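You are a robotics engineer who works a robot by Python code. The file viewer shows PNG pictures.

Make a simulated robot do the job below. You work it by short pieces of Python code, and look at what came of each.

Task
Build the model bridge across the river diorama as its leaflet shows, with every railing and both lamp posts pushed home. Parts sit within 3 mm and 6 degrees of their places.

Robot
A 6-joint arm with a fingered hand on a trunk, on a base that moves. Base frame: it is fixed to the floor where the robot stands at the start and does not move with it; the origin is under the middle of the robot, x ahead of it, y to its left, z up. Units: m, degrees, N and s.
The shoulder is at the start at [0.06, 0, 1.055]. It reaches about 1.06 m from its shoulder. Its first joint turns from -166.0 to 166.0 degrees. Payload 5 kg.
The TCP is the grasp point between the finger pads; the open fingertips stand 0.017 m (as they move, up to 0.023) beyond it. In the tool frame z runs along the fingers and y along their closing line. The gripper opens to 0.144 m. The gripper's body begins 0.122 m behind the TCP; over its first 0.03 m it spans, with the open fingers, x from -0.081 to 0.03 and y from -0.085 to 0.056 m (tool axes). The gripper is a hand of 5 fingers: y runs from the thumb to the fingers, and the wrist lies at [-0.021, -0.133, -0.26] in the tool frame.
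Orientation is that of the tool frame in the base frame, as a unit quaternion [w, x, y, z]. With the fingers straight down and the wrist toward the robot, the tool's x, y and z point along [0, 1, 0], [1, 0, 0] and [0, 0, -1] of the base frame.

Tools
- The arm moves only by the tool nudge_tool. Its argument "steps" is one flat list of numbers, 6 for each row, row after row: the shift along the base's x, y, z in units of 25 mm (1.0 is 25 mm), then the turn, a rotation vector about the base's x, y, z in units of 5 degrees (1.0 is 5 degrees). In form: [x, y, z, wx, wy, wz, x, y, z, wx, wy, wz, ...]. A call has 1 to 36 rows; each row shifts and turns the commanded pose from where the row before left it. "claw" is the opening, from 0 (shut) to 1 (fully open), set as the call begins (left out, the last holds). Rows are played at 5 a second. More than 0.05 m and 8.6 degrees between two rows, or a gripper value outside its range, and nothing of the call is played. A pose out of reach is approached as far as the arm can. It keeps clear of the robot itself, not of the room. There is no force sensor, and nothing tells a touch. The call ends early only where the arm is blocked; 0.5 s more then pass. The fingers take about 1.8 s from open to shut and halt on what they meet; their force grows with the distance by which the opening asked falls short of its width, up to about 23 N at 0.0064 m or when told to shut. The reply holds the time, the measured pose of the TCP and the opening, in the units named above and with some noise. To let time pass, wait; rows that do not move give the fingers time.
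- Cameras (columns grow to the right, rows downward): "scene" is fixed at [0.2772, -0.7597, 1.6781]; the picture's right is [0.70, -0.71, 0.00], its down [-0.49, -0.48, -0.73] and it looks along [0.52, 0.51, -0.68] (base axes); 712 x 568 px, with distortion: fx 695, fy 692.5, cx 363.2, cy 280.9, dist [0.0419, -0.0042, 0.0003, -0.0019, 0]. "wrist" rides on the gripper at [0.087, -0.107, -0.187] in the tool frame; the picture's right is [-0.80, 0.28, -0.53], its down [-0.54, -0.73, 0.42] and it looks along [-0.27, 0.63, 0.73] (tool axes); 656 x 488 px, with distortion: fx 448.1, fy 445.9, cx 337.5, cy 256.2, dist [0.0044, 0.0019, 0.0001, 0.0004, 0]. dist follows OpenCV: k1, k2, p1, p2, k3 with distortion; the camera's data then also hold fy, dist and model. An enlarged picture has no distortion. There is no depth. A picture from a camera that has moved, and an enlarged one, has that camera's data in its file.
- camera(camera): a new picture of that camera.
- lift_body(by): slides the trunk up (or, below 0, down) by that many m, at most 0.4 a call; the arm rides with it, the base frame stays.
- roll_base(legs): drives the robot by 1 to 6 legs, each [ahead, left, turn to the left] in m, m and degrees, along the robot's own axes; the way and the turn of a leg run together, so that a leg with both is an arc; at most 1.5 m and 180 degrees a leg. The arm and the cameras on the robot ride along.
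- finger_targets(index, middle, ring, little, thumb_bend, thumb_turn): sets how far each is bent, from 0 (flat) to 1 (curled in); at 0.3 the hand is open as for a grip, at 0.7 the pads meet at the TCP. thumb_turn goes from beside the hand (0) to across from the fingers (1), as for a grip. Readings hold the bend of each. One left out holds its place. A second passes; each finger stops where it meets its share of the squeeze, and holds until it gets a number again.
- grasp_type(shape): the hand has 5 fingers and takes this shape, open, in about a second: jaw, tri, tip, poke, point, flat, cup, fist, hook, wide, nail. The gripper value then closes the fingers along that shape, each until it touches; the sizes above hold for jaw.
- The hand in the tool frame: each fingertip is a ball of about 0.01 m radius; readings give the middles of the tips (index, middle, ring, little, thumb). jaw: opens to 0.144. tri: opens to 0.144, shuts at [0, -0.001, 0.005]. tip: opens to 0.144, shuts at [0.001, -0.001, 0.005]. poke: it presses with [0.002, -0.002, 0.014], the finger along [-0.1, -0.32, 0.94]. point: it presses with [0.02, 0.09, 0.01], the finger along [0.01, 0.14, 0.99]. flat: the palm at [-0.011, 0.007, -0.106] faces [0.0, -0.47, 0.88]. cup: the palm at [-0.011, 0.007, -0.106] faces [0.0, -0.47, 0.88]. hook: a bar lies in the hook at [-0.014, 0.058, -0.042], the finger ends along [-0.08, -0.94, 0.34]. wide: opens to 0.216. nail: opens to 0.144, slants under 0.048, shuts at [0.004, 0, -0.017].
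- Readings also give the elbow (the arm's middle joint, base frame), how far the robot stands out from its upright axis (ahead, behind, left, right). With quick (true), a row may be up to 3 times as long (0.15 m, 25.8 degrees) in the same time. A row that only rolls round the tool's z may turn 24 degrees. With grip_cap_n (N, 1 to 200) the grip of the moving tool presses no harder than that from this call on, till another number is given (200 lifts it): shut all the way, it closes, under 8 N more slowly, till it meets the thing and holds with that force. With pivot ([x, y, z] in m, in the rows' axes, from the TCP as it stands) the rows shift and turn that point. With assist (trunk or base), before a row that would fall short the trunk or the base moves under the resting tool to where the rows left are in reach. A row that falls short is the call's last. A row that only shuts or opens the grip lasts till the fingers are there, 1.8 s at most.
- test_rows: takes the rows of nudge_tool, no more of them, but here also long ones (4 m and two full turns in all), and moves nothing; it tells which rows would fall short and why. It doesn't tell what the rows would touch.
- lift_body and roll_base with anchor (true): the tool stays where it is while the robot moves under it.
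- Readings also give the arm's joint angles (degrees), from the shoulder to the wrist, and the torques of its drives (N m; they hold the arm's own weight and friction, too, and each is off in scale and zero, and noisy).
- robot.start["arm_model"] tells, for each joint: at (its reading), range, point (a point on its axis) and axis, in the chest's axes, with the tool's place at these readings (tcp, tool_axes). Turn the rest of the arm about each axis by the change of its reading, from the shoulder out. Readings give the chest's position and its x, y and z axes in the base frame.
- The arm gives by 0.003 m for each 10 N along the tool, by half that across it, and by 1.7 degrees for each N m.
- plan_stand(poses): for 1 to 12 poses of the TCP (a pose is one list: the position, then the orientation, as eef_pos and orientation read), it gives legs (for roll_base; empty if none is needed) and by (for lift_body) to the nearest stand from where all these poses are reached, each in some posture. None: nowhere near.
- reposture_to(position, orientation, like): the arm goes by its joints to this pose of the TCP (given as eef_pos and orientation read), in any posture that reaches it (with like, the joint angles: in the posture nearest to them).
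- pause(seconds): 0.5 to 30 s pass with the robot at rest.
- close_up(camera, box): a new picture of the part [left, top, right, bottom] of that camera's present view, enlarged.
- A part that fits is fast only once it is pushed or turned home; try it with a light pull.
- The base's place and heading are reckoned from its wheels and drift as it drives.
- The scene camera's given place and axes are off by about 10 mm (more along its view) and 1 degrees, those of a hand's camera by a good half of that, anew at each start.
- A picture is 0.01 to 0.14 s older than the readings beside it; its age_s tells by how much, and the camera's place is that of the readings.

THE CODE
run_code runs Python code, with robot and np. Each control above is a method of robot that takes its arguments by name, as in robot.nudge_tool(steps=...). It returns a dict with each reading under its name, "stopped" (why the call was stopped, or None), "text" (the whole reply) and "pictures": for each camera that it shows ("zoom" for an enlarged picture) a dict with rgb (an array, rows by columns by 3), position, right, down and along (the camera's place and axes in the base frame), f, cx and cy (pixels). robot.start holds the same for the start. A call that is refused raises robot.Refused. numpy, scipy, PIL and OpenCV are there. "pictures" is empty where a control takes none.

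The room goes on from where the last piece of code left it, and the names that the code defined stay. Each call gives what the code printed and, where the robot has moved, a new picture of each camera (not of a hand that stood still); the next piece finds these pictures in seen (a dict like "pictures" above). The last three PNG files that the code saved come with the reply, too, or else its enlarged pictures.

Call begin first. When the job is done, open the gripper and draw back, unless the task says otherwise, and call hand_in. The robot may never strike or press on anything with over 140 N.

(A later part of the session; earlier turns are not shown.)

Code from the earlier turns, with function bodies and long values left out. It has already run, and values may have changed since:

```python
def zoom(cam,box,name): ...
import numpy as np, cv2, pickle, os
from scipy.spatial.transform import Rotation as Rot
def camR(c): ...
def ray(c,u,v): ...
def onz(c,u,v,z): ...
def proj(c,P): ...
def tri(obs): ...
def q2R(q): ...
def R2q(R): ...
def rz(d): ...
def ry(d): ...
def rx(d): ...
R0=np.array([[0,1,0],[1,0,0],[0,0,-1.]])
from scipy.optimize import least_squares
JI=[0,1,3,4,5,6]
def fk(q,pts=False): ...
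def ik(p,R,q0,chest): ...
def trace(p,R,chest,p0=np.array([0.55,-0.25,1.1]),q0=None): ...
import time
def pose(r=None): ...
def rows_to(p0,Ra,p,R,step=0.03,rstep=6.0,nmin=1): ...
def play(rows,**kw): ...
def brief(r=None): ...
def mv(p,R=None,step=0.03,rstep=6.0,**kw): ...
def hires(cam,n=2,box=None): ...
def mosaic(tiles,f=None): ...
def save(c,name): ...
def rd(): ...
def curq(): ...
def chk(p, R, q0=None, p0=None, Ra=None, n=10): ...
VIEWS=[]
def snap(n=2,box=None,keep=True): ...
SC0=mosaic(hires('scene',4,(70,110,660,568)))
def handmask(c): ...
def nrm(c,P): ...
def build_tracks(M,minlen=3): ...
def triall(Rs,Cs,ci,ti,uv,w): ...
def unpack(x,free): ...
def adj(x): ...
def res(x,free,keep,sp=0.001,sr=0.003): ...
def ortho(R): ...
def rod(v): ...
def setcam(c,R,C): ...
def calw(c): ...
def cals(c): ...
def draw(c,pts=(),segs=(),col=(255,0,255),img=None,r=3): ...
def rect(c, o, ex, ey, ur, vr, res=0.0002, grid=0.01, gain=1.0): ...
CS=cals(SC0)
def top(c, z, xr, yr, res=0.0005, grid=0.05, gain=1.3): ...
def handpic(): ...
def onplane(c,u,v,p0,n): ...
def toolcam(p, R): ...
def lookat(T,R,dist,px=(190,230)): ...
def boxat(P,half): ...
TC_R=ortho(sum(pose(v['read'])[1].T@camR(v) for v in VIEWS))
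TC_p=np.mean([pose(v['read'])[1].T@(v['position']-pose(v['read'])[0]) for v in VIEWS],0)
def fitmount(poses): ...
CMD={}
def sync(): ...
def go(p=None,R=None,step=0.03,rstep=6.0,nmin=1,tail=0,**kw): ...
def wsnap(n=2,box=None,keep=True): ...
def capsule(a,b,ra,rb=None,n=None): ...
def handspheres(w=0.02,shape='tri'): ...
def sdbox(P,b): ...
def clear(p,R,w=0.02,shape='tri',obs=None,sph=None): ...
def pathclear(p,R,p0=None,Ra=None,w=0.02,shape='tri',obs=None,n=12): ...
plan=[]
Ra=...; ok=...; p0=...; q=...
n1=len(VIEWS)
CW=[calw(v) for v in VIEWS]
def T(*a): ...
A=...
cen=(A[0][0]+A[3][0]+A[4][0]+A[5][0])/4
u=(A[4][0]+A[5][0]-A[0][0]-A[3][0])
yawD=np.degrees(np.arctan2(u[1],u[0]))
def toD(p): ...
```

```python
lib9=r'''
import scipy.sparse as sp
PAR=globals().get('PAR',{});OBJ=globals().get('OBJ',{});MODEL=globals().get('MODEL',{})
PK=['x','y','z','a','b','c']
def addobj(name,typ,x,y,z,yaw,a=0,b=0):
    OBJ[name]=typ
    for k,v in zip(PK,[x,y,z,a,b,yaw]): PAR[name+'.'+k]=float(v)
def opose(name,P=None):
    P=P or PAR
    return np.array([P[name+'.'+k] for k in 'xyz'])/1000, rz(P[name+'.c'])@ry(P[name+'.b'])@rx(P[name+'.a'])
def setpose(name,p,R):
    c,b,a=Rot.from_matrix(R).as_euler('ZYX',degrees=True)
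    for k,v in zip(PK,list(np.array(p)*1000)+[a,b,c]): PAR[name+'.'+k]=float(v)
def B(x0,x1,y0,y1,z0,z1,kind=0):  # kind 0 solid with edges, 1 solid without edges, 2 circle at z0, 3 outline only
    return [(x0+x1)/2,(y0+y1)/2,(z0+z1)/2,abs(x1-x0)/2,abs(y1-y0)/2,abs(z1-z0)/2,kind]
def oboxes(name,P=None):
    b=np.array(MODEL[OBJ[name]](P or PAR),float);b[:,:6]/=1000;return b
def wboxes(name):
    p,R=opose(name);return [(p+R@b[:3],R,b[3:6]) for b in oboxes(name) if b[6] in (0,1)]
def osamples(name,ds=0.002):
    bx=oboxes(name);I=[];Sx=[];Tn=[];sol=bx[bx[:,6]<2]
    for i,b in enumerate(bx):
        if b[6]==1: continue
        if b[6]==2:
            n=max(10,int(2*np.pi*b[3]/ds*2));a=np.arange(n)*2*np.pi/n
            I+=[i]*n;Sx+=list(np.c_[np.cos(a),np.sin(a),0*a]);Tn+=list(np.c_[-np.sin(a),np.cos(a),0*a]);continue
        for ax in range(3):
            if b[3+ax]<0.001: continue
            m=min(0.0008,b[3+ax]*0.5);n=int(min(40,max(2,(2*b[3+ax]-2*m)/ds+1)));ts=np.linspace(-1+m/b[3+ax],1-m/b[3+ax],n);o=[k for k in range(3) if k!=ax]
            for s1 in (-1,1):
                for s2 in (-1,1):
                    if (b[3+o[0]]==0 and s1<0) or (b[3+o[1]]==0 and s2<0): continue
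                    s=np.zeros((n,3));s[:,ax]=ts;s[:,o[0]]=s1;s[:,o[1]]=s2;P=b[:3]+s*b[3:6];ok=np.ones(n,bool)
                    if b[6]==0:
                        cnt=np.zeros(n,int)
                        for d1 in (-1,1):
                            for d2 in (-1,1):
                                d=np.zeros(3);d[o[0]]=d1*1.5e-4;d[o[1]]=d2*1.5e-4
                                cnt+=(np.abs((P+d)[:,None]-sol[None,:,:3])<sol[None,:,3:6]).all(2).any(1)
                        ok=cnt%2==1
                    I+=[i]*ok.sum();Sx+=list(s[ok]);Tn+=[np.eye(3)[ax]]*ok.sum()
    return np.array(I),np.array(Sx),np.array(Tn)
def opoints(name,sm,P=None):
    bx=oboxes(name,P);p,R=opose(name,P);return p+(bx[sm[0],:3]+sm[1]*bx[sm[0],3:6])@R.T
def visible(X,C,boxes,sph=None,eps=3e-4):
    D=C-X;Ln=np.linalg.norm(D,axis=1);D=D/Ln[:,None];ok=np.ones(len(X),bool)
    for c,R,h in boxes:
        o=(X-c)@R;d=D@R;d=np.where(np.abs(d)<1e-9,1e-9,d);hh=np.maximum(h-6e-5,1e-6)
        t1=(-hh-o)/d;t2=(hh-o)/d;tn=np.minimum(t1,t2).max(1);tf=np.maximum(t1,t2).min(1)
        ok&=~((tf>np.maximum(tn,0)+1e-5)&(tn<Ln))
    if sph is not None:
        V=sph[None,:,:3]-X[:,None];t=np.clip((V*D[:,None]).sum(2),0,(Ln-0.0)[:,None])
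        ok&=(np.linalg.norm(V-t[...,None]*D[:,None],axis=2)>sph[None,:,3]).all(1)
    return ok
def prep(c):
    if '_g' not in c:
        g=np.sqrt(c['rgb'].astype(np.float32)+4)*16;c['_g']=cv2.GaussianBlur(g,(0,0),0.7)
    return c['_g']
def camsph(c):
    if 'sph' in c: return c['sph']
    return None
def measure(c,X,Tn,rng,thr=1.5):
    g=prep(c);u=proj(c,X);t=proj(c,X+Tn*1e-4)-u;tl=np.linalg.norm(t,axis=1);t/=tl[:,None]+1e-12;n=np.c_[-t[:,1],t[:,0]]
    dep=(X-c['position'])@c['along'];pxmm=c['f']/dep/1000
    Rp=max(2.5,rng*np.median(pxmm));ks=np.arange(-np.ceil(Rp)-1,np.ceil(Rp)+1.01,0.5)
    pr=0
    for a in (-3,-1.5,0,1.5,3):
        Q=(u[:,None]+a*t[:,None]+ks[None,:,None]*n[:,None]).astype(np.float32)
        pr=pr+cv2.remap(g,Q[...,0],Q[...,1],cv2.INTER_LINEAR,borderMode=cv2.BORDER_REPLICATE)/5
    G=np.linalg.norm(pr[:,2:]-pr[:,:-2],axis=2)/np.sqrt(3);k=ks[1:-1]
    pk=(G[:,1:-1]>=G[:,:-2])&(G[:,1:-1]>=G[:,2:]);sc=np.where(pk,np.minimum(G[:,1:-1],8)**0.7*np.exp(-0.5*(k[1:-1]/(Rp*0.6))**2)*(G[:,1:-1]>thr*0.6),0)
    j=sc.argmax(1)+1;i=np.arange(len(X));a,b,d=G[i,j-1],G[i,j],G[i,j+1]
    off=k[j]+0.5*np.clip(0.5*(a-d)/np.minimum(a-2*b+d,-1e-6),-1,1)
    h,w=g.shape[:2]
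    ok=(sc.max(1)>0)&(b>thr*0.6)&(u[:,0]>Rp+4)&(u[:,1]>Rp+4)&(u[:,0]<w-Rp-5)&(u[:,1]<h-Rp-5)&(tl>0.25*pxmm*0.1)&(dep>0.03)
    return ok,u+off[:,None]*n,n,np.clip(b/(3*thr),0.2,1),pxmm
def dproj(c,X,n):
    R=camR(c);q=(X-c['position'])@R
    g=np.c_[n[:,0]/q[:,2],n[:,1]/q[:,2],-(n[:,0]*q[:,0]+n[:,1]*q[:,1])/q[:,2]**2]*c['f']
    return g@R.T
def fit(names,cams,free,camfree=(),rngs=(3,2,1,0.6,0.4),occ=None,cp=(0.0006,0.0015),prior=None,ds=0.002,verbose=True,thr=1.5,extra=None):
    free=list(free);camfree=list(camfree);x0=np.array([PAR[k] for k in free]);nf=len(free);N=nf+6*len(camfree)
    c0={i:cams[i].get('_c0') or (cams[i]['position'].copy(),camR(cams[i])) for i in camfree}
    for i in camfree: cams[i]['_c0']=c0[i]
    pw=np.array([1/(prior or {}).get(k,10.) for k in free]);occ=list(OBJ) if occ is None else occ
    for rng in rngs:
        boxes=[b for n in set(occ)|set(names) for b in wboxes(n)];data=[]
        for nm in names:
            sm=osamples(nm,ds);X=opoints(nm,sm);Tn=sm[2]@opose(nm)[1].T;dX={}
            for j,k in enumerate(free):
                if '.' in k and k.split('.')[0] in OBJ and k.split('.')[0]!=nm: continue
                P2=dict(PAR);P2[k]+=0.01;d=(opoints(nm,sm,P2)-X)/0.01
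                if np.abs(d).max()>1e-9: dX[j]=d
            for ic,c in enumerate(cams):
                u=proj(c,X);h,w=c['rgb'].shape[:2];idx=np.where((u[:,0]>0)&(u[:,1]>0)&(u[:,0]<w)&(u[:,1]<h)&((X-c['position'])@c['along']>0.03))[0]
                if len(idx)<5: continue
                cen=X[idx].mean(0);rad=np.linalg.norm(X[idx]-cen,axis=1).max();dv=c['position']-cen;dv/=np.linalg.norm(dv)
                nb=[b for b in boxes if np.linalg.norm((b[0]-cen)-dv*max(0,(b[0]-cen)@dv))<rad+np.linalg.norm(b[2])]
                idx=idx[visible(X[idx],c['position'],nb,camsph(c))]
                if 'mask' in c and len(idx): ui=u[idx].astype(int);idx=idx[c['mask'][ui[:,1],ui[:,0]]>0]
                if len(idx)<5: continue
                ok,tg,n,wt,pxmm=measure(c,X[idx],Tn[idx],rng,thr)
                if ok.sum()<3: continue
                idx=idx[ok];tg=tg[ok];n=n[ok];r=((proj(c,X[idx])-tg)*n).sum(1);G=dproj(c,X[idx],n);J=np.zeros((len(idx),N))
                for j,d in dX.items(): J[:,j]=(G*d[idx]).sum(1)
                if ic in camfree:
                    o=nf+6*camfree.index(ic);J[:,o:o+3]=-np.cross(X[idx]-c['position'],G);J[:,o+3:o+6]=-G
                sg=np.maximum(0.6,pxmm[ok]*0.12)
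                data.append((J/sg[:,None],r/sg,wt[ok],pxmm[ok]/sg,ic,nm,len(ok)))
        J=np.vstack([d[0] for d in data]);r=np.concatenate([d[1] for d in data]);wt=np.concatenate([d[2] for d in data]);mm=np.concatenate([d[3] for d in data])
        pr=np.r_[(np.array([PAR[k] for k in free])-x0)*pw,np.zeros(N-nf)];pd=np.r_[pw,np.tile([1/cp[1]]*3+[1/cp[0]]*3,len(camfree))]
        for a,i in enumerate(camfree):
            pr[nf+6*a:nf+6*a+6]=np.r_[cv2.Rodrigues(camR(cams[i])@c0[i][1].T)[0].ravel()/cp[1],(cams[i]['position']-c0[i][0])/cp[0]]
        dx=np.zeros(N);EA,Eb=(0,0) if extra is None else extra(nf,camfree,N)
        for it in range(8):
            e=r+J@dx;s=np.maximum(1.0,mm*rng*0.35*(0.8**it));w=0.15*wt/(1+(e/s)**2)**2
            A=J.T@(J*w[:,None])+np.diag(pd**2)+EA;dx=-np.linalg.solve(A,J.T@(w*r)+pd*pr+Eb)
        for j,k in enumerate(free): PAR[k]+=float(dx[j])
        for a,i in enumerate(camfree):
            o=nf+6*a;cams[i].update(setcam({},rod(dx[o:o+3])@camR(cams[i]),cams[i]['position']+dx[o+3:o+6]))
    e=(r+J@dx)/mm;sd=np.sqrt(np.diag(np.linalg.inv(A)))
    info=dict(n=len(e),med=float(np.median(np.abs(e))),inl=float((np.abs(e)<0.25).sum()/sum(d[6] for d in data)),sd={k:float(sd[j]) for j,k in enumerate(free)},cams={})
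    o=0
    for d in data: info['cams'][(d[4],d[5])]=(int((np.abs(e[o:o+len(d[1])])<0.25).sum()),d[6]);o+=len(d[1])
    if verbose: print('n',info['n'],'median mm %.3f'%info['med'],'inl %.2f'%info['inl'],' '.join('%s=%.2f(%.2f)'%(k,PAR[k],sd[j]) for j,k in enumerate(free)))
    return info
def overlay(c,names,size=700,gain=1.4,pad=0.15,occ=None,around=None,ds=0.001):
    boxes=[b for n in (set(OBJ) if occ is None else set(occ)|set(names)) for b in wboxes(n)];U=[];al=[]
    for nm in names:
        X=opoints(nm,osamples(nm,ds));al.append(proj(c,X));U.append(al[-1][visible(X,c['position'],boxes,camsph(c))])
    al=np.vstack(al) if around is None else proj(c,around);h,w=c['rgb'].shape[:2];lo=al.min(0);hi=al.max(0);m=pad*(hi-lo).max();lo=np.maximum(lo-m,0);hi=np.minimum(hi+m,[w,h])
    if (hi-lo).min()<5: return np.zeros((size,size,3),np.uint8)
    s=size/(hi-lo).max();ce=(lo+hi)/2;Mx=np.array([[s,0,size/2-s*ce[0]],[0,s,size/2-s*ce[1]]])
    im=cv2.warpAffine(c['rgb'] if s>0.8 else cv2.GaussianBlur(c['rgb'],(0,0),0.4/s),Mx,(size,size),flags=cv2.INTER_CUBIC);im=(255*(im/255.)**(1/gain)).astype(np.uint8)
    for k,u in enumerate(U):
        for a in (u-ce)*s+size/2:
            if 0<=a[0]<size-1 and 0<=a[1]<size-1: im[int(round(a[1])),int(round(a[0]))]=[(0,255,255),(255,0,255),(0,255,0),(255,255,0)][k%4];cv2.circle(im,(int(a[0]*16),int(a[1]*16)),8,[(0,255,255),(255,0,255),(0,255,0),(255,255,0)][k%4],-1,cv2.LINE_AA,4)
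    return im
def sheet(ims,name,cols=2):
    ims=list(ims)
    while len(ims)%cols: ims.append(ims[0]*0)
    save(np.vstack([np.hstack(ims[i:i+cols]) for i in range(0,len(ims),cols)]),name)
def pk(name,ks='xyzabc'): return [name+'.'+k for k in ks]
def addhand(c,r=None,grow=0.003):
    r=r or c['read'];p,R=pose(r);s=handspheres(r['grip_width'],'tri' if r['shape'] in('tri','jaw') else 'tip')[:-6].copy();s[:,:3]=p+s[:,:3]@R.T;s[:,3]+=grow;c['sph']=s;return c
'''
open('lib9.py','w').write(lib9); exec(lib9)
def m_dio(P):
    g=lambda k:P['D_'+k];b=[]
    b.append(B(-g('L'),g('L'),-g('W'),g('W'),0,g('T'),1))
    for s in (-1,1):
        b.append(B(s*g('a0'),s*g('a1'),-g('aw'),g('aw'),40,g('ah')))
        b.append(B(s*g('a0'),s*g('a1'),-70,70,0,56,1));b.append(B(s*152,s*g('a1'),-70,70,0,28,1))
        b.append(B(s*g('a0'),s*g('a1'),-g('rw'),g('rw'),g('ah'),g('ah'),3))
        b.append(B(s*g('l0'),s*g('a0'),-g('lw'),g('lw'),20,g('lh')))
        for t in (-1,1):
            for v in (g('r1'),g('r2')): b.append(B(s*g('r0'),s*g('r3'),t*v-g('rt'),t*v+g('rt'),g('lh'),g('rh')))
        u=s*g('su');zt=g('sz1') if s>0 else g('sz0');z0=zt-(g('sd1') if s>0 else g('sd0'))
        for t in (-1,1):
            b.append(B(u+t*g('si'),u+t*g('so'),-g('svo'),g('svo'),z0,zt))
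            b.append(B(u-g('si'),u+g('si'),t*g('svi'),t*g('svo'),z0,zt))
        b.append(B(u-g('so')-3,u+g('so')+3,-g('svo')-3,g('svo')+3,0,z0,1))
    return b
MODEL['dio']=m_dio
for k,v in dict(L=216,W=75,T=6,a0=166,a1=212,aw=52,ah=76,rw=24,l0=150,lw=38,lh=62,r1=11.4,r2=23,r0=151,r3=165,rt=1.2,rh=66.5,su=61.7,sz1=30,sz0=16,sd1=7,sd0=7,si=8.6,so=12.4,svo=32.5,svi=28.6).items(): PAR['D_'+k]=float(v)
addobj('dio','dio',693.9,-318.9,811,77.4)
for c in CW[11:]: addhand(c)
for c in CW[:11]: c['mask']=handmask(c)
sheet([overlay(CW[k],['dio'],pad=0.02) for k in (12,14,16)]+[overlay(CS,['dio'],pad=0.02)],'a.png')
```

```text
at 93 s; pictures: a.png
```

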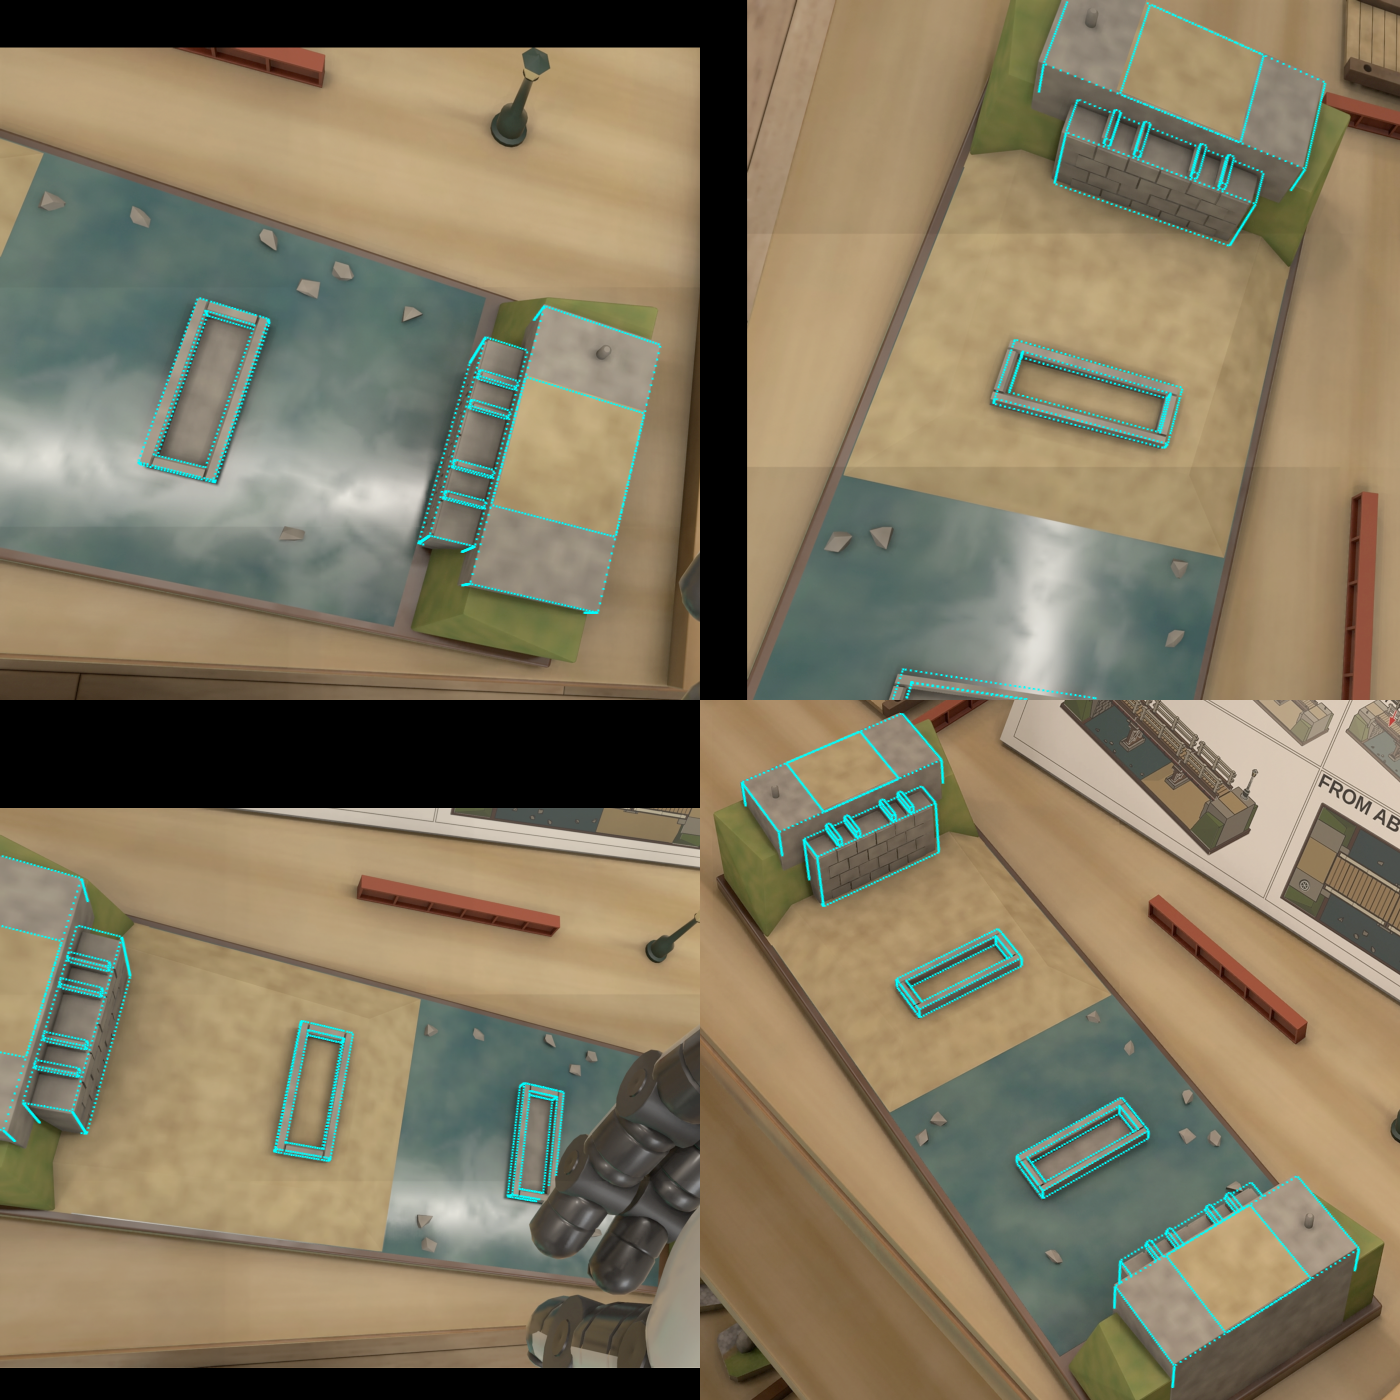

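```python
def side(c,o,yaw,ur,zr,res=0.0001,gain=1.6):
    e=np.array([np.cos(np.radians(yaw)),np.sin(np.radians(yaw)),0])
    if np.cross(e,[0,0,1])@(c['position']-np.array([o[0],o[1],0.8]))<0: e=-e
    return rect(c,[o[0],o[1],0.811],e,[0,0,1],ur,zr,res,0.005,gain)
z=cals(robot.close_up(camera='scene',box=[110,240,190,310])['pictures']['zoom'])
save(z,'a.png')
im1=side(CW[9],(0.862-0.004,0.1065),86.3,(-0.07,0.07),(-0.005,0.05))
im2=side(CW[0],(1.029,-0.0645),-54,(-0.035,0.035),(-0.005,0.065),gain=2)
im3=side(CS,(0.8035,-0.4925),-62,(-0.035,0.035),(-0.005,0.065),gain=2)
save(np.vstack([im1[:,:1400],np.hstack([im2[:,:700],im3[:,:700]])]),'b.png')
save(cv2.resize(VIEWS[22]['rgb'],None,fx=.7,fy=.7,interpolation=cv2.INTER_AREA),'c.png')
```

```text
at 93 s; pictures: a.png, b.png, c.png
```

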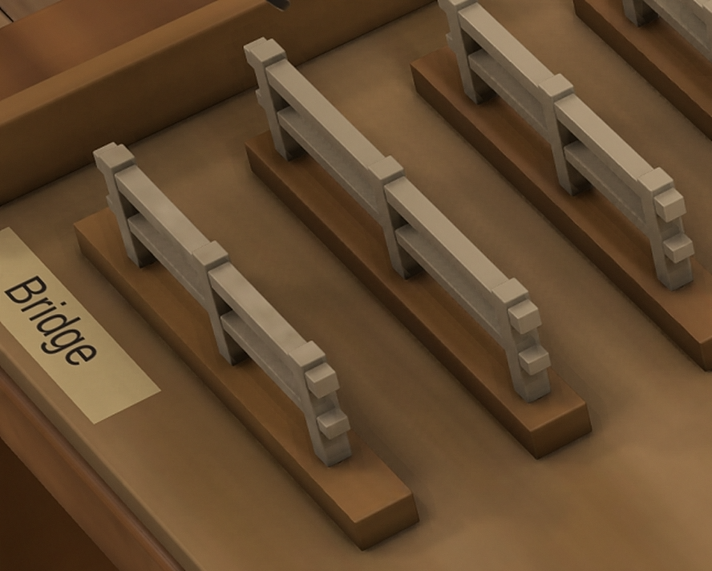

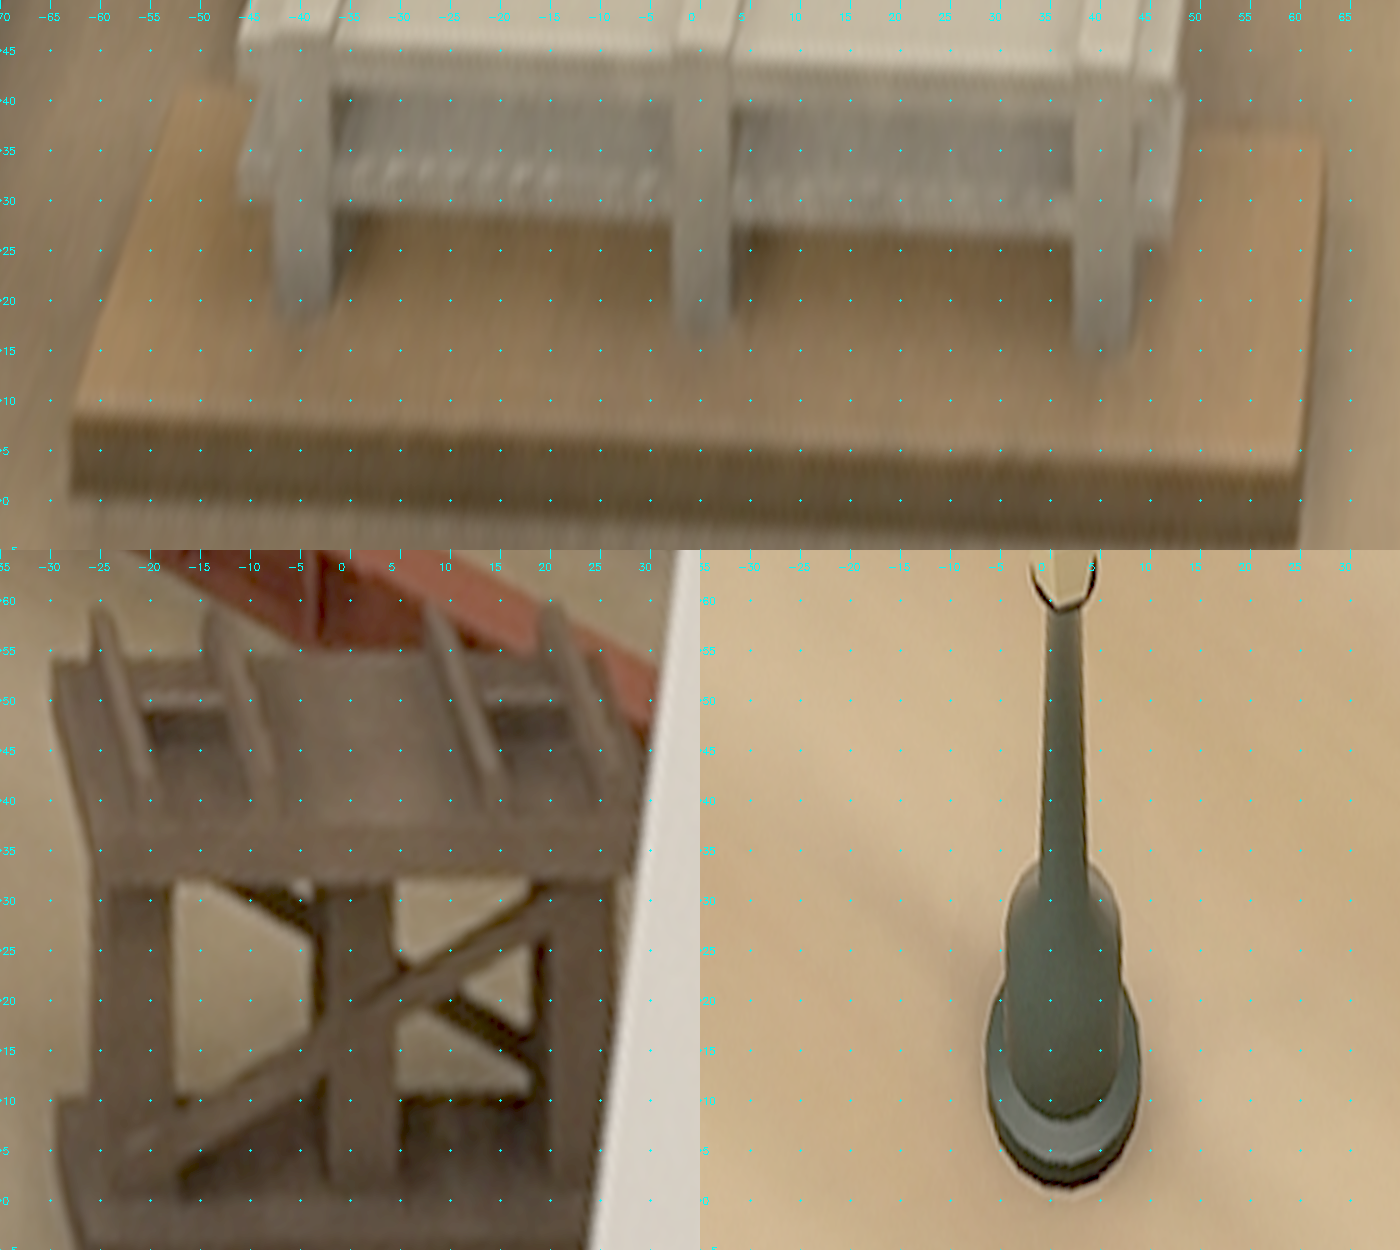

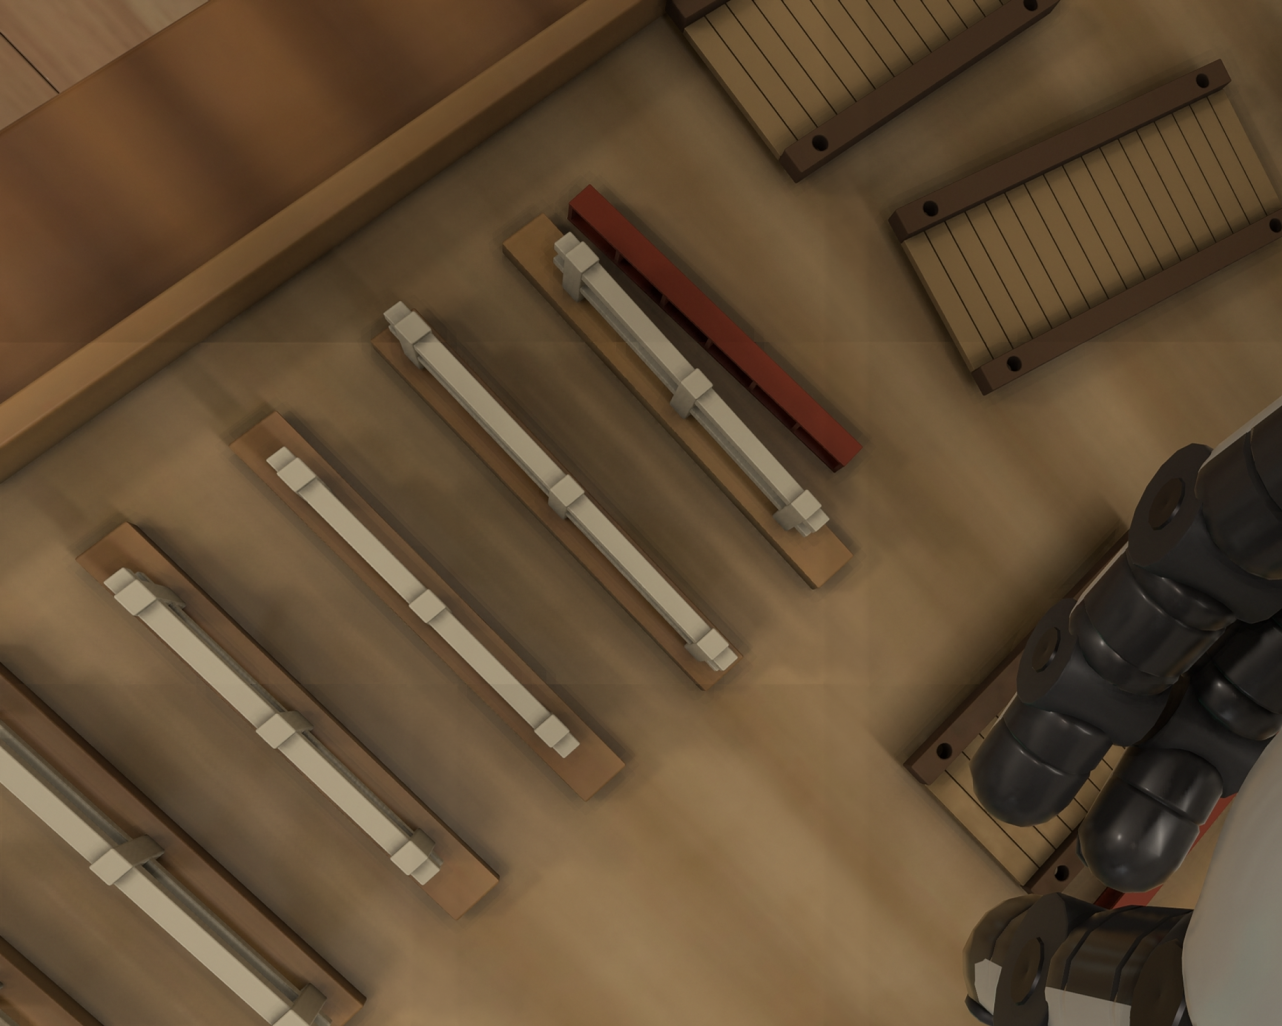

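```python
def mk_gird(Lk):
    def m(P):
        L=P[Lk]/2;W=P['G_W']/2;H=P['G_H'];t=P['G_t'];e=P['G_e']
        return [B(-L,L,-W,W,0,t),B(-L,L,-W,W,H-t,H),B(-L,L,-1,1,t,H-t,1),B(-L,-L+e,-W,W,t,H-t),B(L-e,L,-W,W,t,H-t)]
    return m
def mk_deck(Lk,Hk):
    def m(P):
        L=P[Lk]/2;o=P['K_o'];i=P['K_i'];H=P['K_H'];b=[B(-L,L,-i,i,P['K_p0'],P['K_p1'])]
        for s in (-1,1):
            b.append(B(-L,L,s*i,s*o,P['K_b'],H))
            for t in (-1,1):
                r=P['K_r'];b.append(B(t*P[Hk]-r,t*P[Hk]+r,s*P['K_hy']-r,s*P['K_hy']+r,H,H,2))
        return b
    return m
def mk_rail(Hk,Ek):
    def m(P):
        h=P[Hk];E=P[Ek];w=P['R_p'];d=P['R_d'];H=P['R_H'];b=[]
        for x in (-h,0,h): b.append(B(x-w,x+w,-d,d,0,H))
        b.append(B(-E,E,-P['R_w'],P['R_w'],P['R_z0'],P['R_z1']));b.append(B(-E,E,-P['R_w'],P['R_w'],P['R_z2'],P['R_z3']))
        return b
    return m
def m_hold(P): return [B(-P['H_L'],P['H_L'],-P['H_W'],P['H_W'],0,P['H_H'])]
def mk_tres(Hk):
    def m(P):
        g=lambda k:P['T_'+k];H=P[Hk]
        b=[B(-g('fw'),g('fw'),-g('fl'),g('fl'),0,g('fh')),B(-g('cw'),g('cw'),-g('cl'),g('cl'),H-g('ch'),H),B(-4,4,-25,25,g('fh'),H-g('ch'),1)]
        for t in (-1,1):
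            for v in (g('r1'),g('r2')): b.append(B(-g('rw'),g('rw'),t*v-g('rt'),t*v+g('rt'),H,H+g('rh')))
            b.append(B(-g('dt'),g('dt'),t*(g('r1')+g('rt')),t*(g('r2')-g('rt')),H,H+g('dh')))
        return b
    return m
MODEL.update(gs=mk_gird('G_Ls'),gl=mk_gird('G_Ll'),ks=mk_deck('K_Ls','K_hs'),kl=mk_deck('K_Ll','K_hl'),rs=mk_rail('R_hs','R_Es'),rl=mk_rail('R_hl','R_El'),hold=m_hold,ts=mk_tres('T_Hs'),tl=mk_tres('T_Hl'))
PAR.update(G_Ls=100,G_Ll=121,G_W=8,G_H=12,G_t=1.2,G_e=1.2,K_Ls=102,K_Ll=122.5,K_o=29.5,K_i=21.7,K_H=12,K_p0=4,K_p1=7,K_b=0,K_r=2.2,K_hy=25.6,K_hs=41.3,K_hl=51.7,
 R_hs=41.3,R_hl=51.7,R_Es=48,R_El=58.5,R_p=3,R_d=3.1,R_H=30,R_w=2.5,R_z0=12,R_z1=16,R_z2=24.5,R_z3=28.5,H_L=61.5,H_W=7,H_H=8,
 T_Hs=38,T_Hl=50,T_fw=7.5,T_fl=27.5,T_fh=6,T_cw=10,T_cl=27,T_ch=5,T_r1=11.4,T_r2=23,T_rw=10,T_rt=1.2,T_rh=4,T_dt=0.8,T_dh=4)
for n,t,x_,y_,yw in [('gA','gs',1129,105.5,86),('gB','gs',1092.6,-51.4,85.2),('gC','gs',886,115,90),('gD','gl',876.5,-86.5,-2.8),('gE','gl',825.5,-354,83.7),('gF','gs',959.4,-571.8,-2.6),
  ('dA','ks',991,152,-8.6),('dB','kl',998,58,-17.5),('dC','ks',882.5,-39,-3.6),('t1','ts',1103,28,101.5),('t2','tl',1024,-64.5,44)]:
    addobj(n,t,x_,y_,811,yw)
for i in range(6):
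    c=np.array([655,123])+np.array([207,-16.5])/5*i
    addobj('h%d'%(i+1),'hold',*c,811,86.3);addobj('r%d'%(i+1),'rl' if i in(1,4) else 'rs',*c,819,86.3)
sheet([overlay(CW[18],['t1','t2','gB']),overlay(CW[19],['t1','t2','gB']),overlay(CW[21],['dA','dB','gA']),overlay(CW[22],['r6','h6','gC','r5','h5']),overlay(CS,['r1','h1','r2','h2']),overlay(CW[17],['dC','gD'])],'a.png')
```

```text
at 93 s; pictures: none, as the robot has not moved
```

View /workdir/runs/start0/a.png

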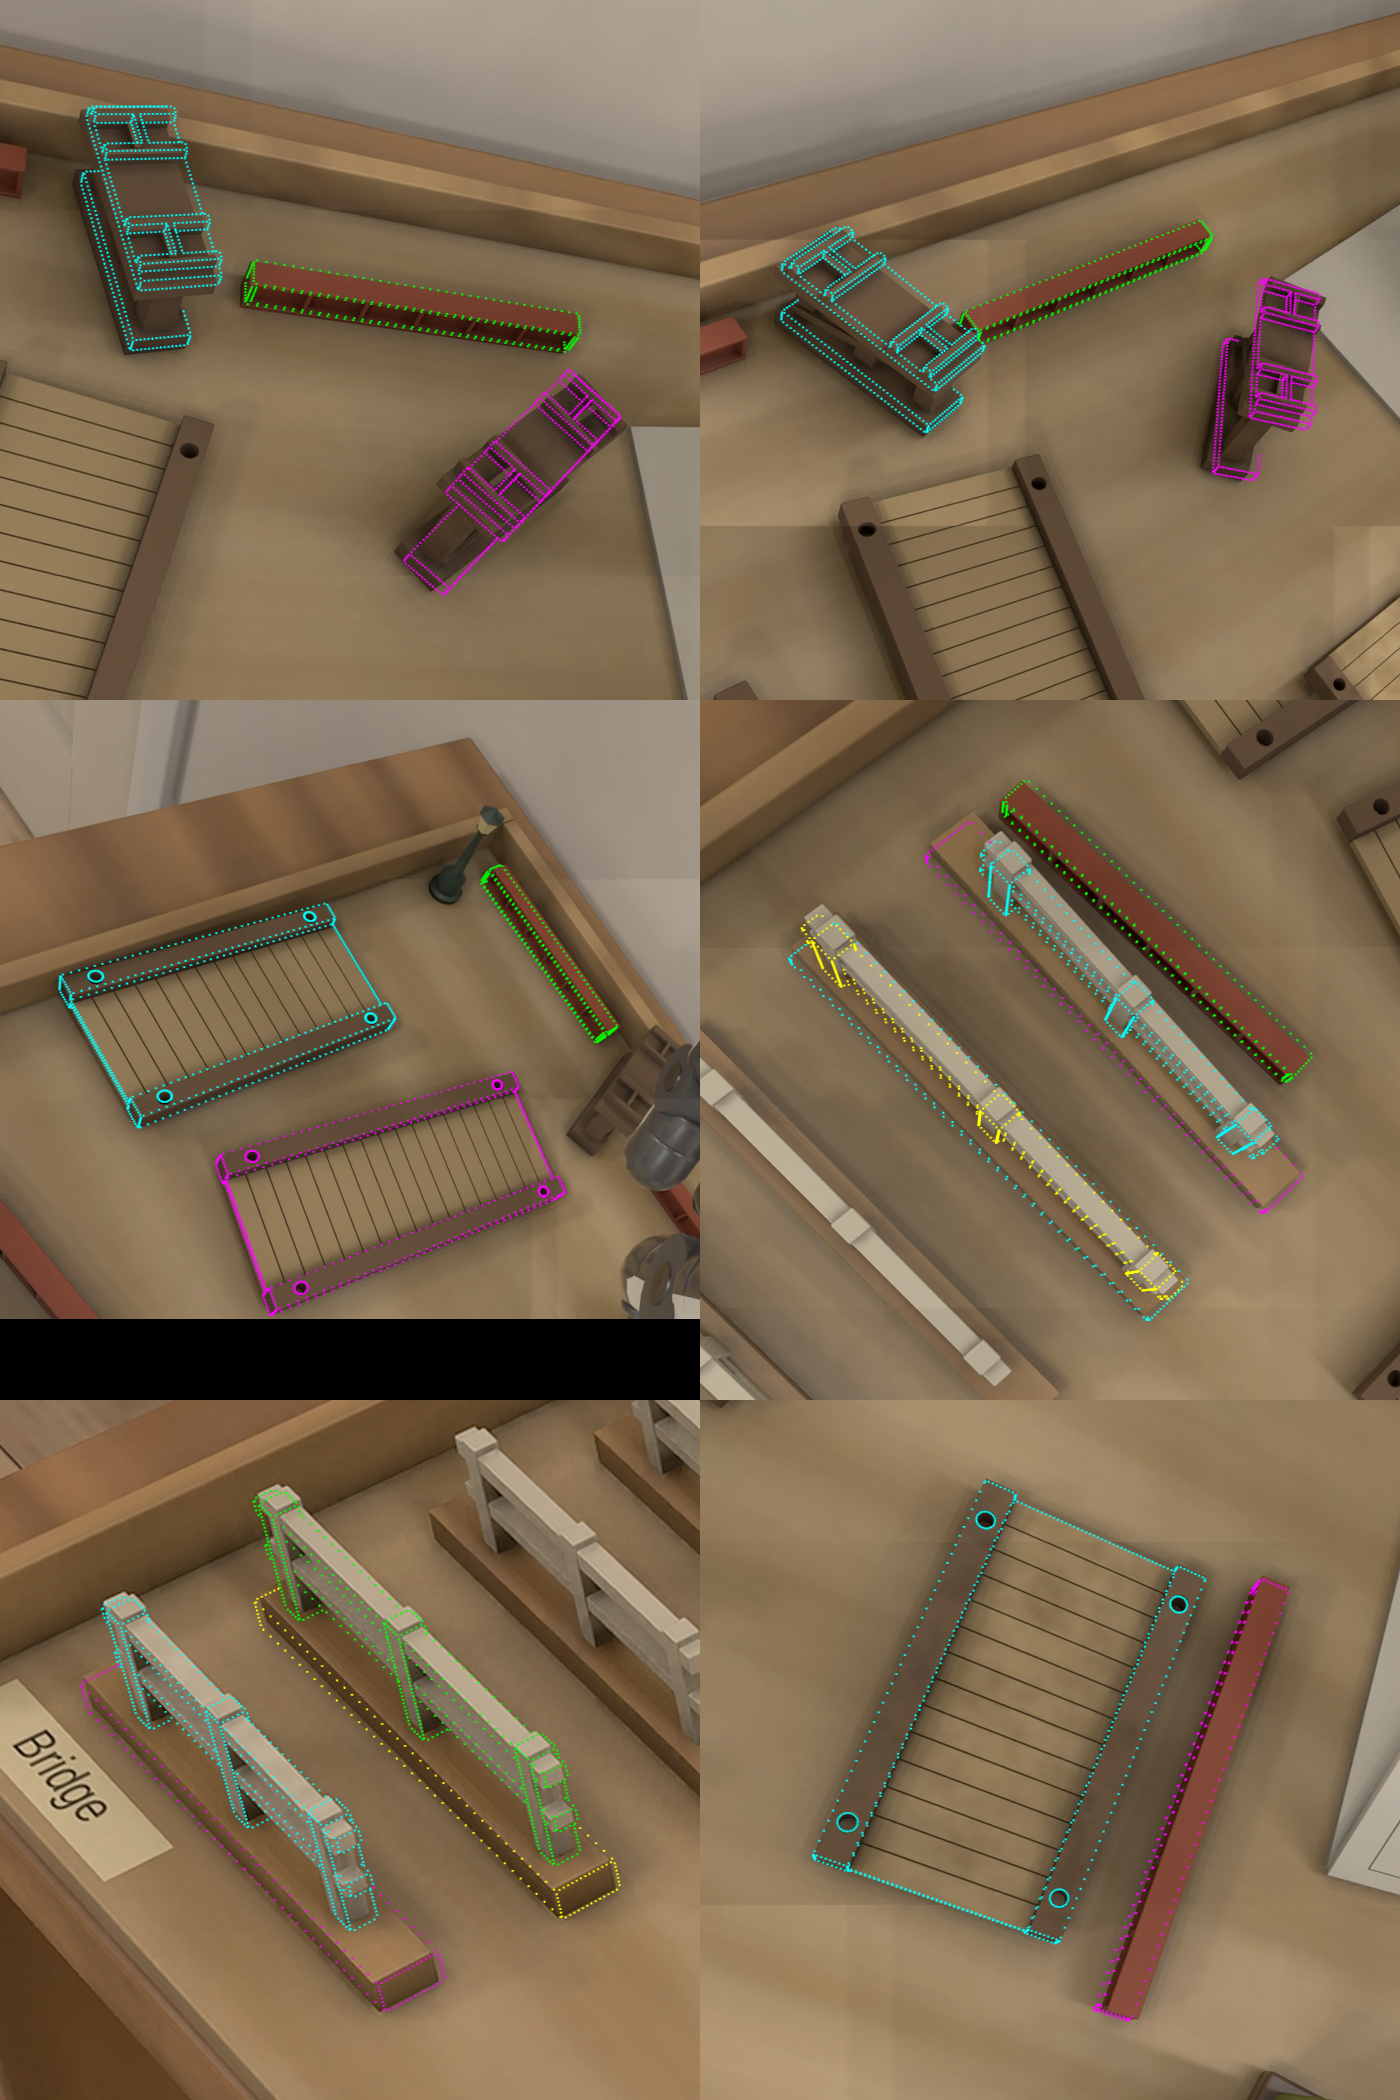

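```python
PAR['t2.c']=40.;PAR['t2.y']=-63.5;PAR['t2.x']=1025.
CAMS=CW+[CS];names=list(OBJ)
posek=[k for n in names for k in pk(n,'xyc')]
t0=time.time()
i_=fit(names,CAMS,posek,range(len(CAMS)),rngs=(2.5,1.5),ds=0.004,verbose=False,cp=(0.001,0.002));print(i_['n'],i_['med'],i_['inl'],time.time()-t0)
dimk=[k for k in PAR if k[1]=='_' and k not in('D_L','D_W','D_T')]
prior={k:2. for k in dimk}
i_=fit(names,CAMS,posek+dimk+['r%d.z'%i for i in range(1,7)],range(len(CAMS)),rngs=(1.5,1.0,0.8,0.6),ds=0.004,cp=(0.001,0.002),prior=prior);print(time.time()-t0)
```

```text
40042 0.2963485770885096 0.42220867812185003 20.294119596481323
n 39506 median mm 0.081 inl 0.72 dio.x=692.42(0.23) dio.y=-319.38(0.22) dio.c=77.54(0.02) gA.x=1129.26(0.33) gA.y=103.86(0.30) gA.c=85.47(0.06) gB.x=1092.26(0.31) gB.y=-51.70(0.28) gB.c=85.72(0.06) gC.x=885.46(0.26) gC.y=113.61(0.26) gC.c=90.07(0.06) gD.x=875.56(0.26) gD.y=-87.31(0.23) gD.c=-2.03(0.03) gE.x=824.99(0.25) gE.y=-352.58(0.25) gE.c=84.82(0.04) gF.x=959.28(0.39) gF.y=-570.53(0.30) gF.c=-4.31(0.10) dA.x=988.72(0.29) dA.y=149.69(0.27) dA.c=-8.64(0.04) dB.x=996.15(0.28) dB.y=56.97(0.26) dB.c=-17.68(0.03) dC.x=880.50(0.25) dC.y=-39.21(0.23) dC.c=-3.53(0.03) t1.x=1102.13(0.31) t1.y=27.83(0.28) t1.c=102.16(0.06) t2.x=1024.35(0.28) t2.y=-65.72(0.25) t2.c=36.76(0.07) h1.x=655.15(0.24) h1.y=123.33(0.26) h1.c=85.31(0.05) r1.x=655.21(0.24) r1.y=123.44(0.25) r1.c=85.27(0.04) h2.x=696.93(0.24) h2.y=119.93(0.26) h2.c=85.28(0.04) r2.x=696.97(0.24) r2.y=119.98(0.24) r2.c=85.28(0.03) h3.x=738.71(0.24) h3.y=116.48(0.25) h3.c=85.29(0.04) r3.x=738.73(0.24) r3.y=116.53(0.24) r3.c=85.28(0.04) h4.x=780.48(0.25) h4.y=113.04(0.25) h4.c=85.28(0.04) r4.x=780.48(0.25) r4.y=113.09(0.24) r4.c=85.27(0.04) h5.x=822.21(0.25) h5.y=109.57(0.25) h5.c=85.27(0.04) r5.x=822.26(0.25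) r5.y=109.65(0.24) r5.c=85.27(0.03) h6.x=863.97(0.26) h6.y=106.14(0.25) h6.c=85.28(0.04) r6.x=864.05(0.26) r6.y=106.22(0.25) r6.c=85.28(0.04) D_a0=164.83(0.07) D_a1=210.94(0.09) D_aw=51.81(0.03) D_ah=79.11(0.09) D_rw=24.02(0.03) D_l0=150.05(0.08) D_lw=37.61(0.06) D_lh=62.19(0.13) D_r1=10.82(0.03) D_r2=23.12(0.03) D_r0=151.32(0.12) D_r3=164.90(0.17) D_rt=0.82(0.02) D_rh=66.43(0.14) D_su=61.91(0.03) D_sz1=31.51(0.13) D_sz0=17.89(0.13) D_sd1=7.87(0.14) D_sd0=7.74(0.14) D_si=8.33(0.03) D_so=12.36(0.02) D_svo=32.33(0.03) D_svi=28.25(0.05) G_Ls=99.92(0.09) G_Ll=120.85(0.13) G_W=7.97(0.02) G_H=13.42(0.04) G_t=0.97(0.04) G_e=1.13(0.07) K_Ls=101.55(0.06) K_Ll=122.51(0.08) K_o=29.22(0.02) K_i=21.42(0.02) K_H=15.43(0.05) K_p0=5.82(0.09) K_p1=9.40(0.06) K_b=0.79(0.10) K_r=2.17(0.02) K_hy=25.35(0.03) K_hs=40.98(0.04) K_hl=51.44(0.04) R_hs=40.99(0.03) R_hl=51.46(0.04) R_Es=47.90(0.04) R_El=58.36(0.05) R_p=2.86(0.01) R_d=2.90(0.02) R_H=29.43(0.11) R_w=2.55(0.01) R_z0=10.96(0.12) R_z1=14.44(0.12) R_z2=22.99(0.12) R_z3=27.53(0.11) H_L=61.65(0.04) H_W=6.86(0.01) H_H=8.60(0.05) T_Hs=37.23(0.09) T_Hl=50.69(0.08) T_fw=7.84(0.03) T_fl=27.82(0.06) T_fh=8.03(0.10) T_cw=9.92(0.03) T_cl=27.85(0.05) T_ch=5.72(0.10) T_r1=11.29(0.03) T_r2=22.63(0.04) T_rw=9.95(0.03) T_rt=1.26(0.03) T_rh=5.04(0.06) T_dt=0.87(0.04) T_dh=4.03(0.11) r1.z=819.97(0.18) r2.z=820.00(0.14) r3.z=819.99(0.13) r4.z=820.03(0.13) r5.z=819.96(0.13) r6.z=819.94(0.13)
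45.829092264175415
at 93 s; pictures: none, as the robot has not moved
```

```python
i_=fit(names,CAMS,posek+dimk+['r%d.z'%i for i in range(1,7)],range(len(CAMS)),rngs=(0.7,0.5,0.4),ds=0.003,cp=(0.004,0.004),prior=prior,verbose=False)
print(i_['med'],i_['inl'],{k:round(PAR[k],2) for k in dimk})
def toolest(v,wts=(0.35,0.65)):
    r=v['read'];p,R=pose(r);R2=ortho(camR(v))@TC_R.T;p2=v['position']-R2@TC_p
    Rm=ortho(wts[0]*R+wts[1]*R2);return wts[0]*p+wts[1]*p2,Rm
PV=np.array([.8,-.15,.85])
def he(poses,show=True):
    def f(y):
        out=[]
        for (p,R),c in zip(poses,CW):
            Rc=rod(y[6:9])@R@TC_R@rod(y[:3]);C=p+R@(TC_p+y[3:6]);C=(1+y[12])*(rod(y[6:9])@(C-PV))+PV+y[9:12]
            dr=cv2.Rodrigues(camR(c)@Rc.T)[0].ravel();dp=c['position']-C
            out.append(np.r_[dr*0.25,dp+np.cross(dr,c['along']*0.25)])
        return np.ravel(out)
    s=least_squares(f,np.zeros(13));r=s.fun.reshape(-1,6);print(s.x,'rms',np.degrees(r[:,:3].std(0)/.25).round(3),(r[:,3:].std(0)*1000).round(2))
    if show: print(np.c_[np.degrees(r[:,:3]/.25),r[:,3:]*1000].round(2))
    return s.x
for w_ in [(1,0),(0,1),(.5,.5)]: y=he([toolest(v,w_) for v in VIEWS],False)
def fkpose(r):
    T_=fk(np.array(r['joint angles'])[JI]);C=np.array(r['chest axes']).T;return C@T_[:3,3]+r['chest position'],ortho(C@T_[:3,:3])
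he([fkpose(v['read']) for v in VIEWS],False)
y=he([toolest(v,(0,1)) for v in VIEWS])
```

```text
0.07749867573978611 0.724282702355853 {'D_a0': 164.79, 'D_a1': 210.91, 'D_aw': 51.8, 'D_ah': 79.33, 'D_rw': 24.01, 'D_l0': 150.25, 'D_lw': 37.74, 'D_lh': 61.73, 'D_r1': 10.82, 'D_r2': 23.11, 'D_r0': 151.5, 'D_r3': 164.9, 'D_rt': 0.82, 'D_rh': 66.64, 'D_su': 61.91, 'D_sz1': 31.7, 'D_sz0': 18.13, 'D_sd1': 7.87, 'D_sd0': 7.75, 'D_si': 8.33, 'D_so': 12.37, 'D_svo': 32.32, 'D_svi': 28.24, 'G_Ls': 99.87, 'G_Ll': 120.83, 'G_W': 7.97, 'G_H': 13.45, 'G_t': 1.02, 'G_e': 1.12, 'K_Ls': 101.51, 'K_Ll': 122.45, 'K_o': 29.21, 'K_i': 21.41, 'K_H': 15.44, 'K_p0': 5.83, 'K_p1': 9.4, 'K_b': 0.71, 'K_r': 2.17, 'K_hy': 25.33, 'K_hs': 40.96, 'K_hl': 51.41, 'R_hs': 40.97, 'R_hl': 51.43, 'R_Es': 47.87, 'R_El': 58.33, 'R_p': 2.87, 'R_d': 2.89, 'R_H': 29.4, 'R_w': 2.55, 'R_z0': 10.93, 'R_z1': 14.4, 'R_z2': 22.96, 'R_z3': 27.49, 'H_L': 61.62, 'H_W': 6.86, 'H_H': 8.6, 'T_Hs': 37.21, 'T_Hl': 50.71, 'T_fw': 7.84, 'T_fl': 27.81, 'T_fh': 8.0, 'T_cw': 9.92, 'T_cl': 27.83, 'T_ch': 5.73, 'T_r1': 11.28, 'T_r2': 22.61, 'T_rw': 9.94, 'T_rt': 1.26, 'T_rh': 5.03, 'T_dt': 0.87, 'T_dh': 4.02}
[-0.0034 -0.0039 -0.006   0.0043 -0.0072 -0.012  -0.      0.0002 -0.0004 -0.0002  0.0005  0.0011 -0.0033] rms [0.069 0.079 0.07 ] [0.53 0.43 0.65]
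[-0.0018 -0.0035 -0.006   0.0047 -0.0069 -0.0113 -0.0003  0.0014 -0.0013 -0.0008 -0.0003  0.0008 -0.0018] rms [0.063 0.062 0.05 ] [0.61 0.56 0.72]
[-0.0026 -0.0037 -0.006   0.0045 -0.0071 -0.0116 -0.0002  0.0008 -0.0008 -0.0005  0.0001  0.0009 -0.0025] rms [0.059 0.06  0.039] [0.44 0.4  0.52]
[-0.0041 -0.005  -0.0056  0.0045 -0.0066 -0.0111 -0.0003 -0.0008 -0.0004 -0.0001 -0.0003  0.0017 -0.002 ] rms [0.064 0.076 0.046] [0.43 0.52 0.72]
[-0.0018 -0.0035 -0.006   0.0047 -0.0069 -0.0113 -0.0003  0.0014 -0.0013 -0.0008 -0.0003  0.0008 -0.0018] rms [0.063 0.062 0.05 ] [0.61 0.56 0.72]
[[ 0.08  0.1  -0.04 -0.11  0.87  1.12]
 [ 0.07  0.01  0.06  0.33  0.39 -0.14]
 [-0.    0.03  0.04  0.   -0.05 -0.23]
 [-0.   -0.04 -0.01  0.09  0.29  0.3 ]
 [-0.04  0.07 -0.07 -0.6   0.43  0.66]
 [-0.04  0.1  -0.05  0.77 -0.08  1.33]
 [-0.06 -0.05 -0.02 -0.11  0.39  0.2 ]
 [-0.06 -0.02  0.02 -0.18 -0.23 -0.11]
 [-0.03 -0.07 -0.    0.14 -0.31 -0.05]
 [ 0.02 -0.01 -0.07 -0.48 -0.73 -0.12]
 [-0.05  0.    0.04  0.22  0.18 -1.53]
 [ 0.18 -0.08  0.06 -0.52  0.83 -0.77]
 [-0.04  0.02 -0.05 -0.23 -0.13 -0.  ]
 [ 0.05 -0.06  0.01  0.57 -0.5  -0.94]
 [-0.08 -0.03 -0.    0.09  0.62 -1.1 ]
 [-0.   -0.03  0.08  0.39 -0.52 -0.37]
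 [ 0.02 -0.1   0.05 -0.64 -0.4   0.8 ]
 [-0.05  0.04 -0.08 -0.82  0.74 -0.91]
 [ 0.04 -0.02  0.06  1.61 -0.87 -0.72]
 [ 0.09  0.03  0.05  0.7  -1.09  0.12]
 [-0.05  0.1   0.06  0.15  0.91  0.83]
 [ 0.07 -0.04 -0.07 -0.6   0.16 -0.2 ]
 [-0.07 -0.08  0.07  0.54 -0.75  0.66]
 [-0.01 -0.09  0.05  0.18  0.16  0.83]
 [ 0.08 -0.11 -0.01 -1.49 -0.31  0.35]]
at 93 s; pictures: none, as the robot has not moved
```

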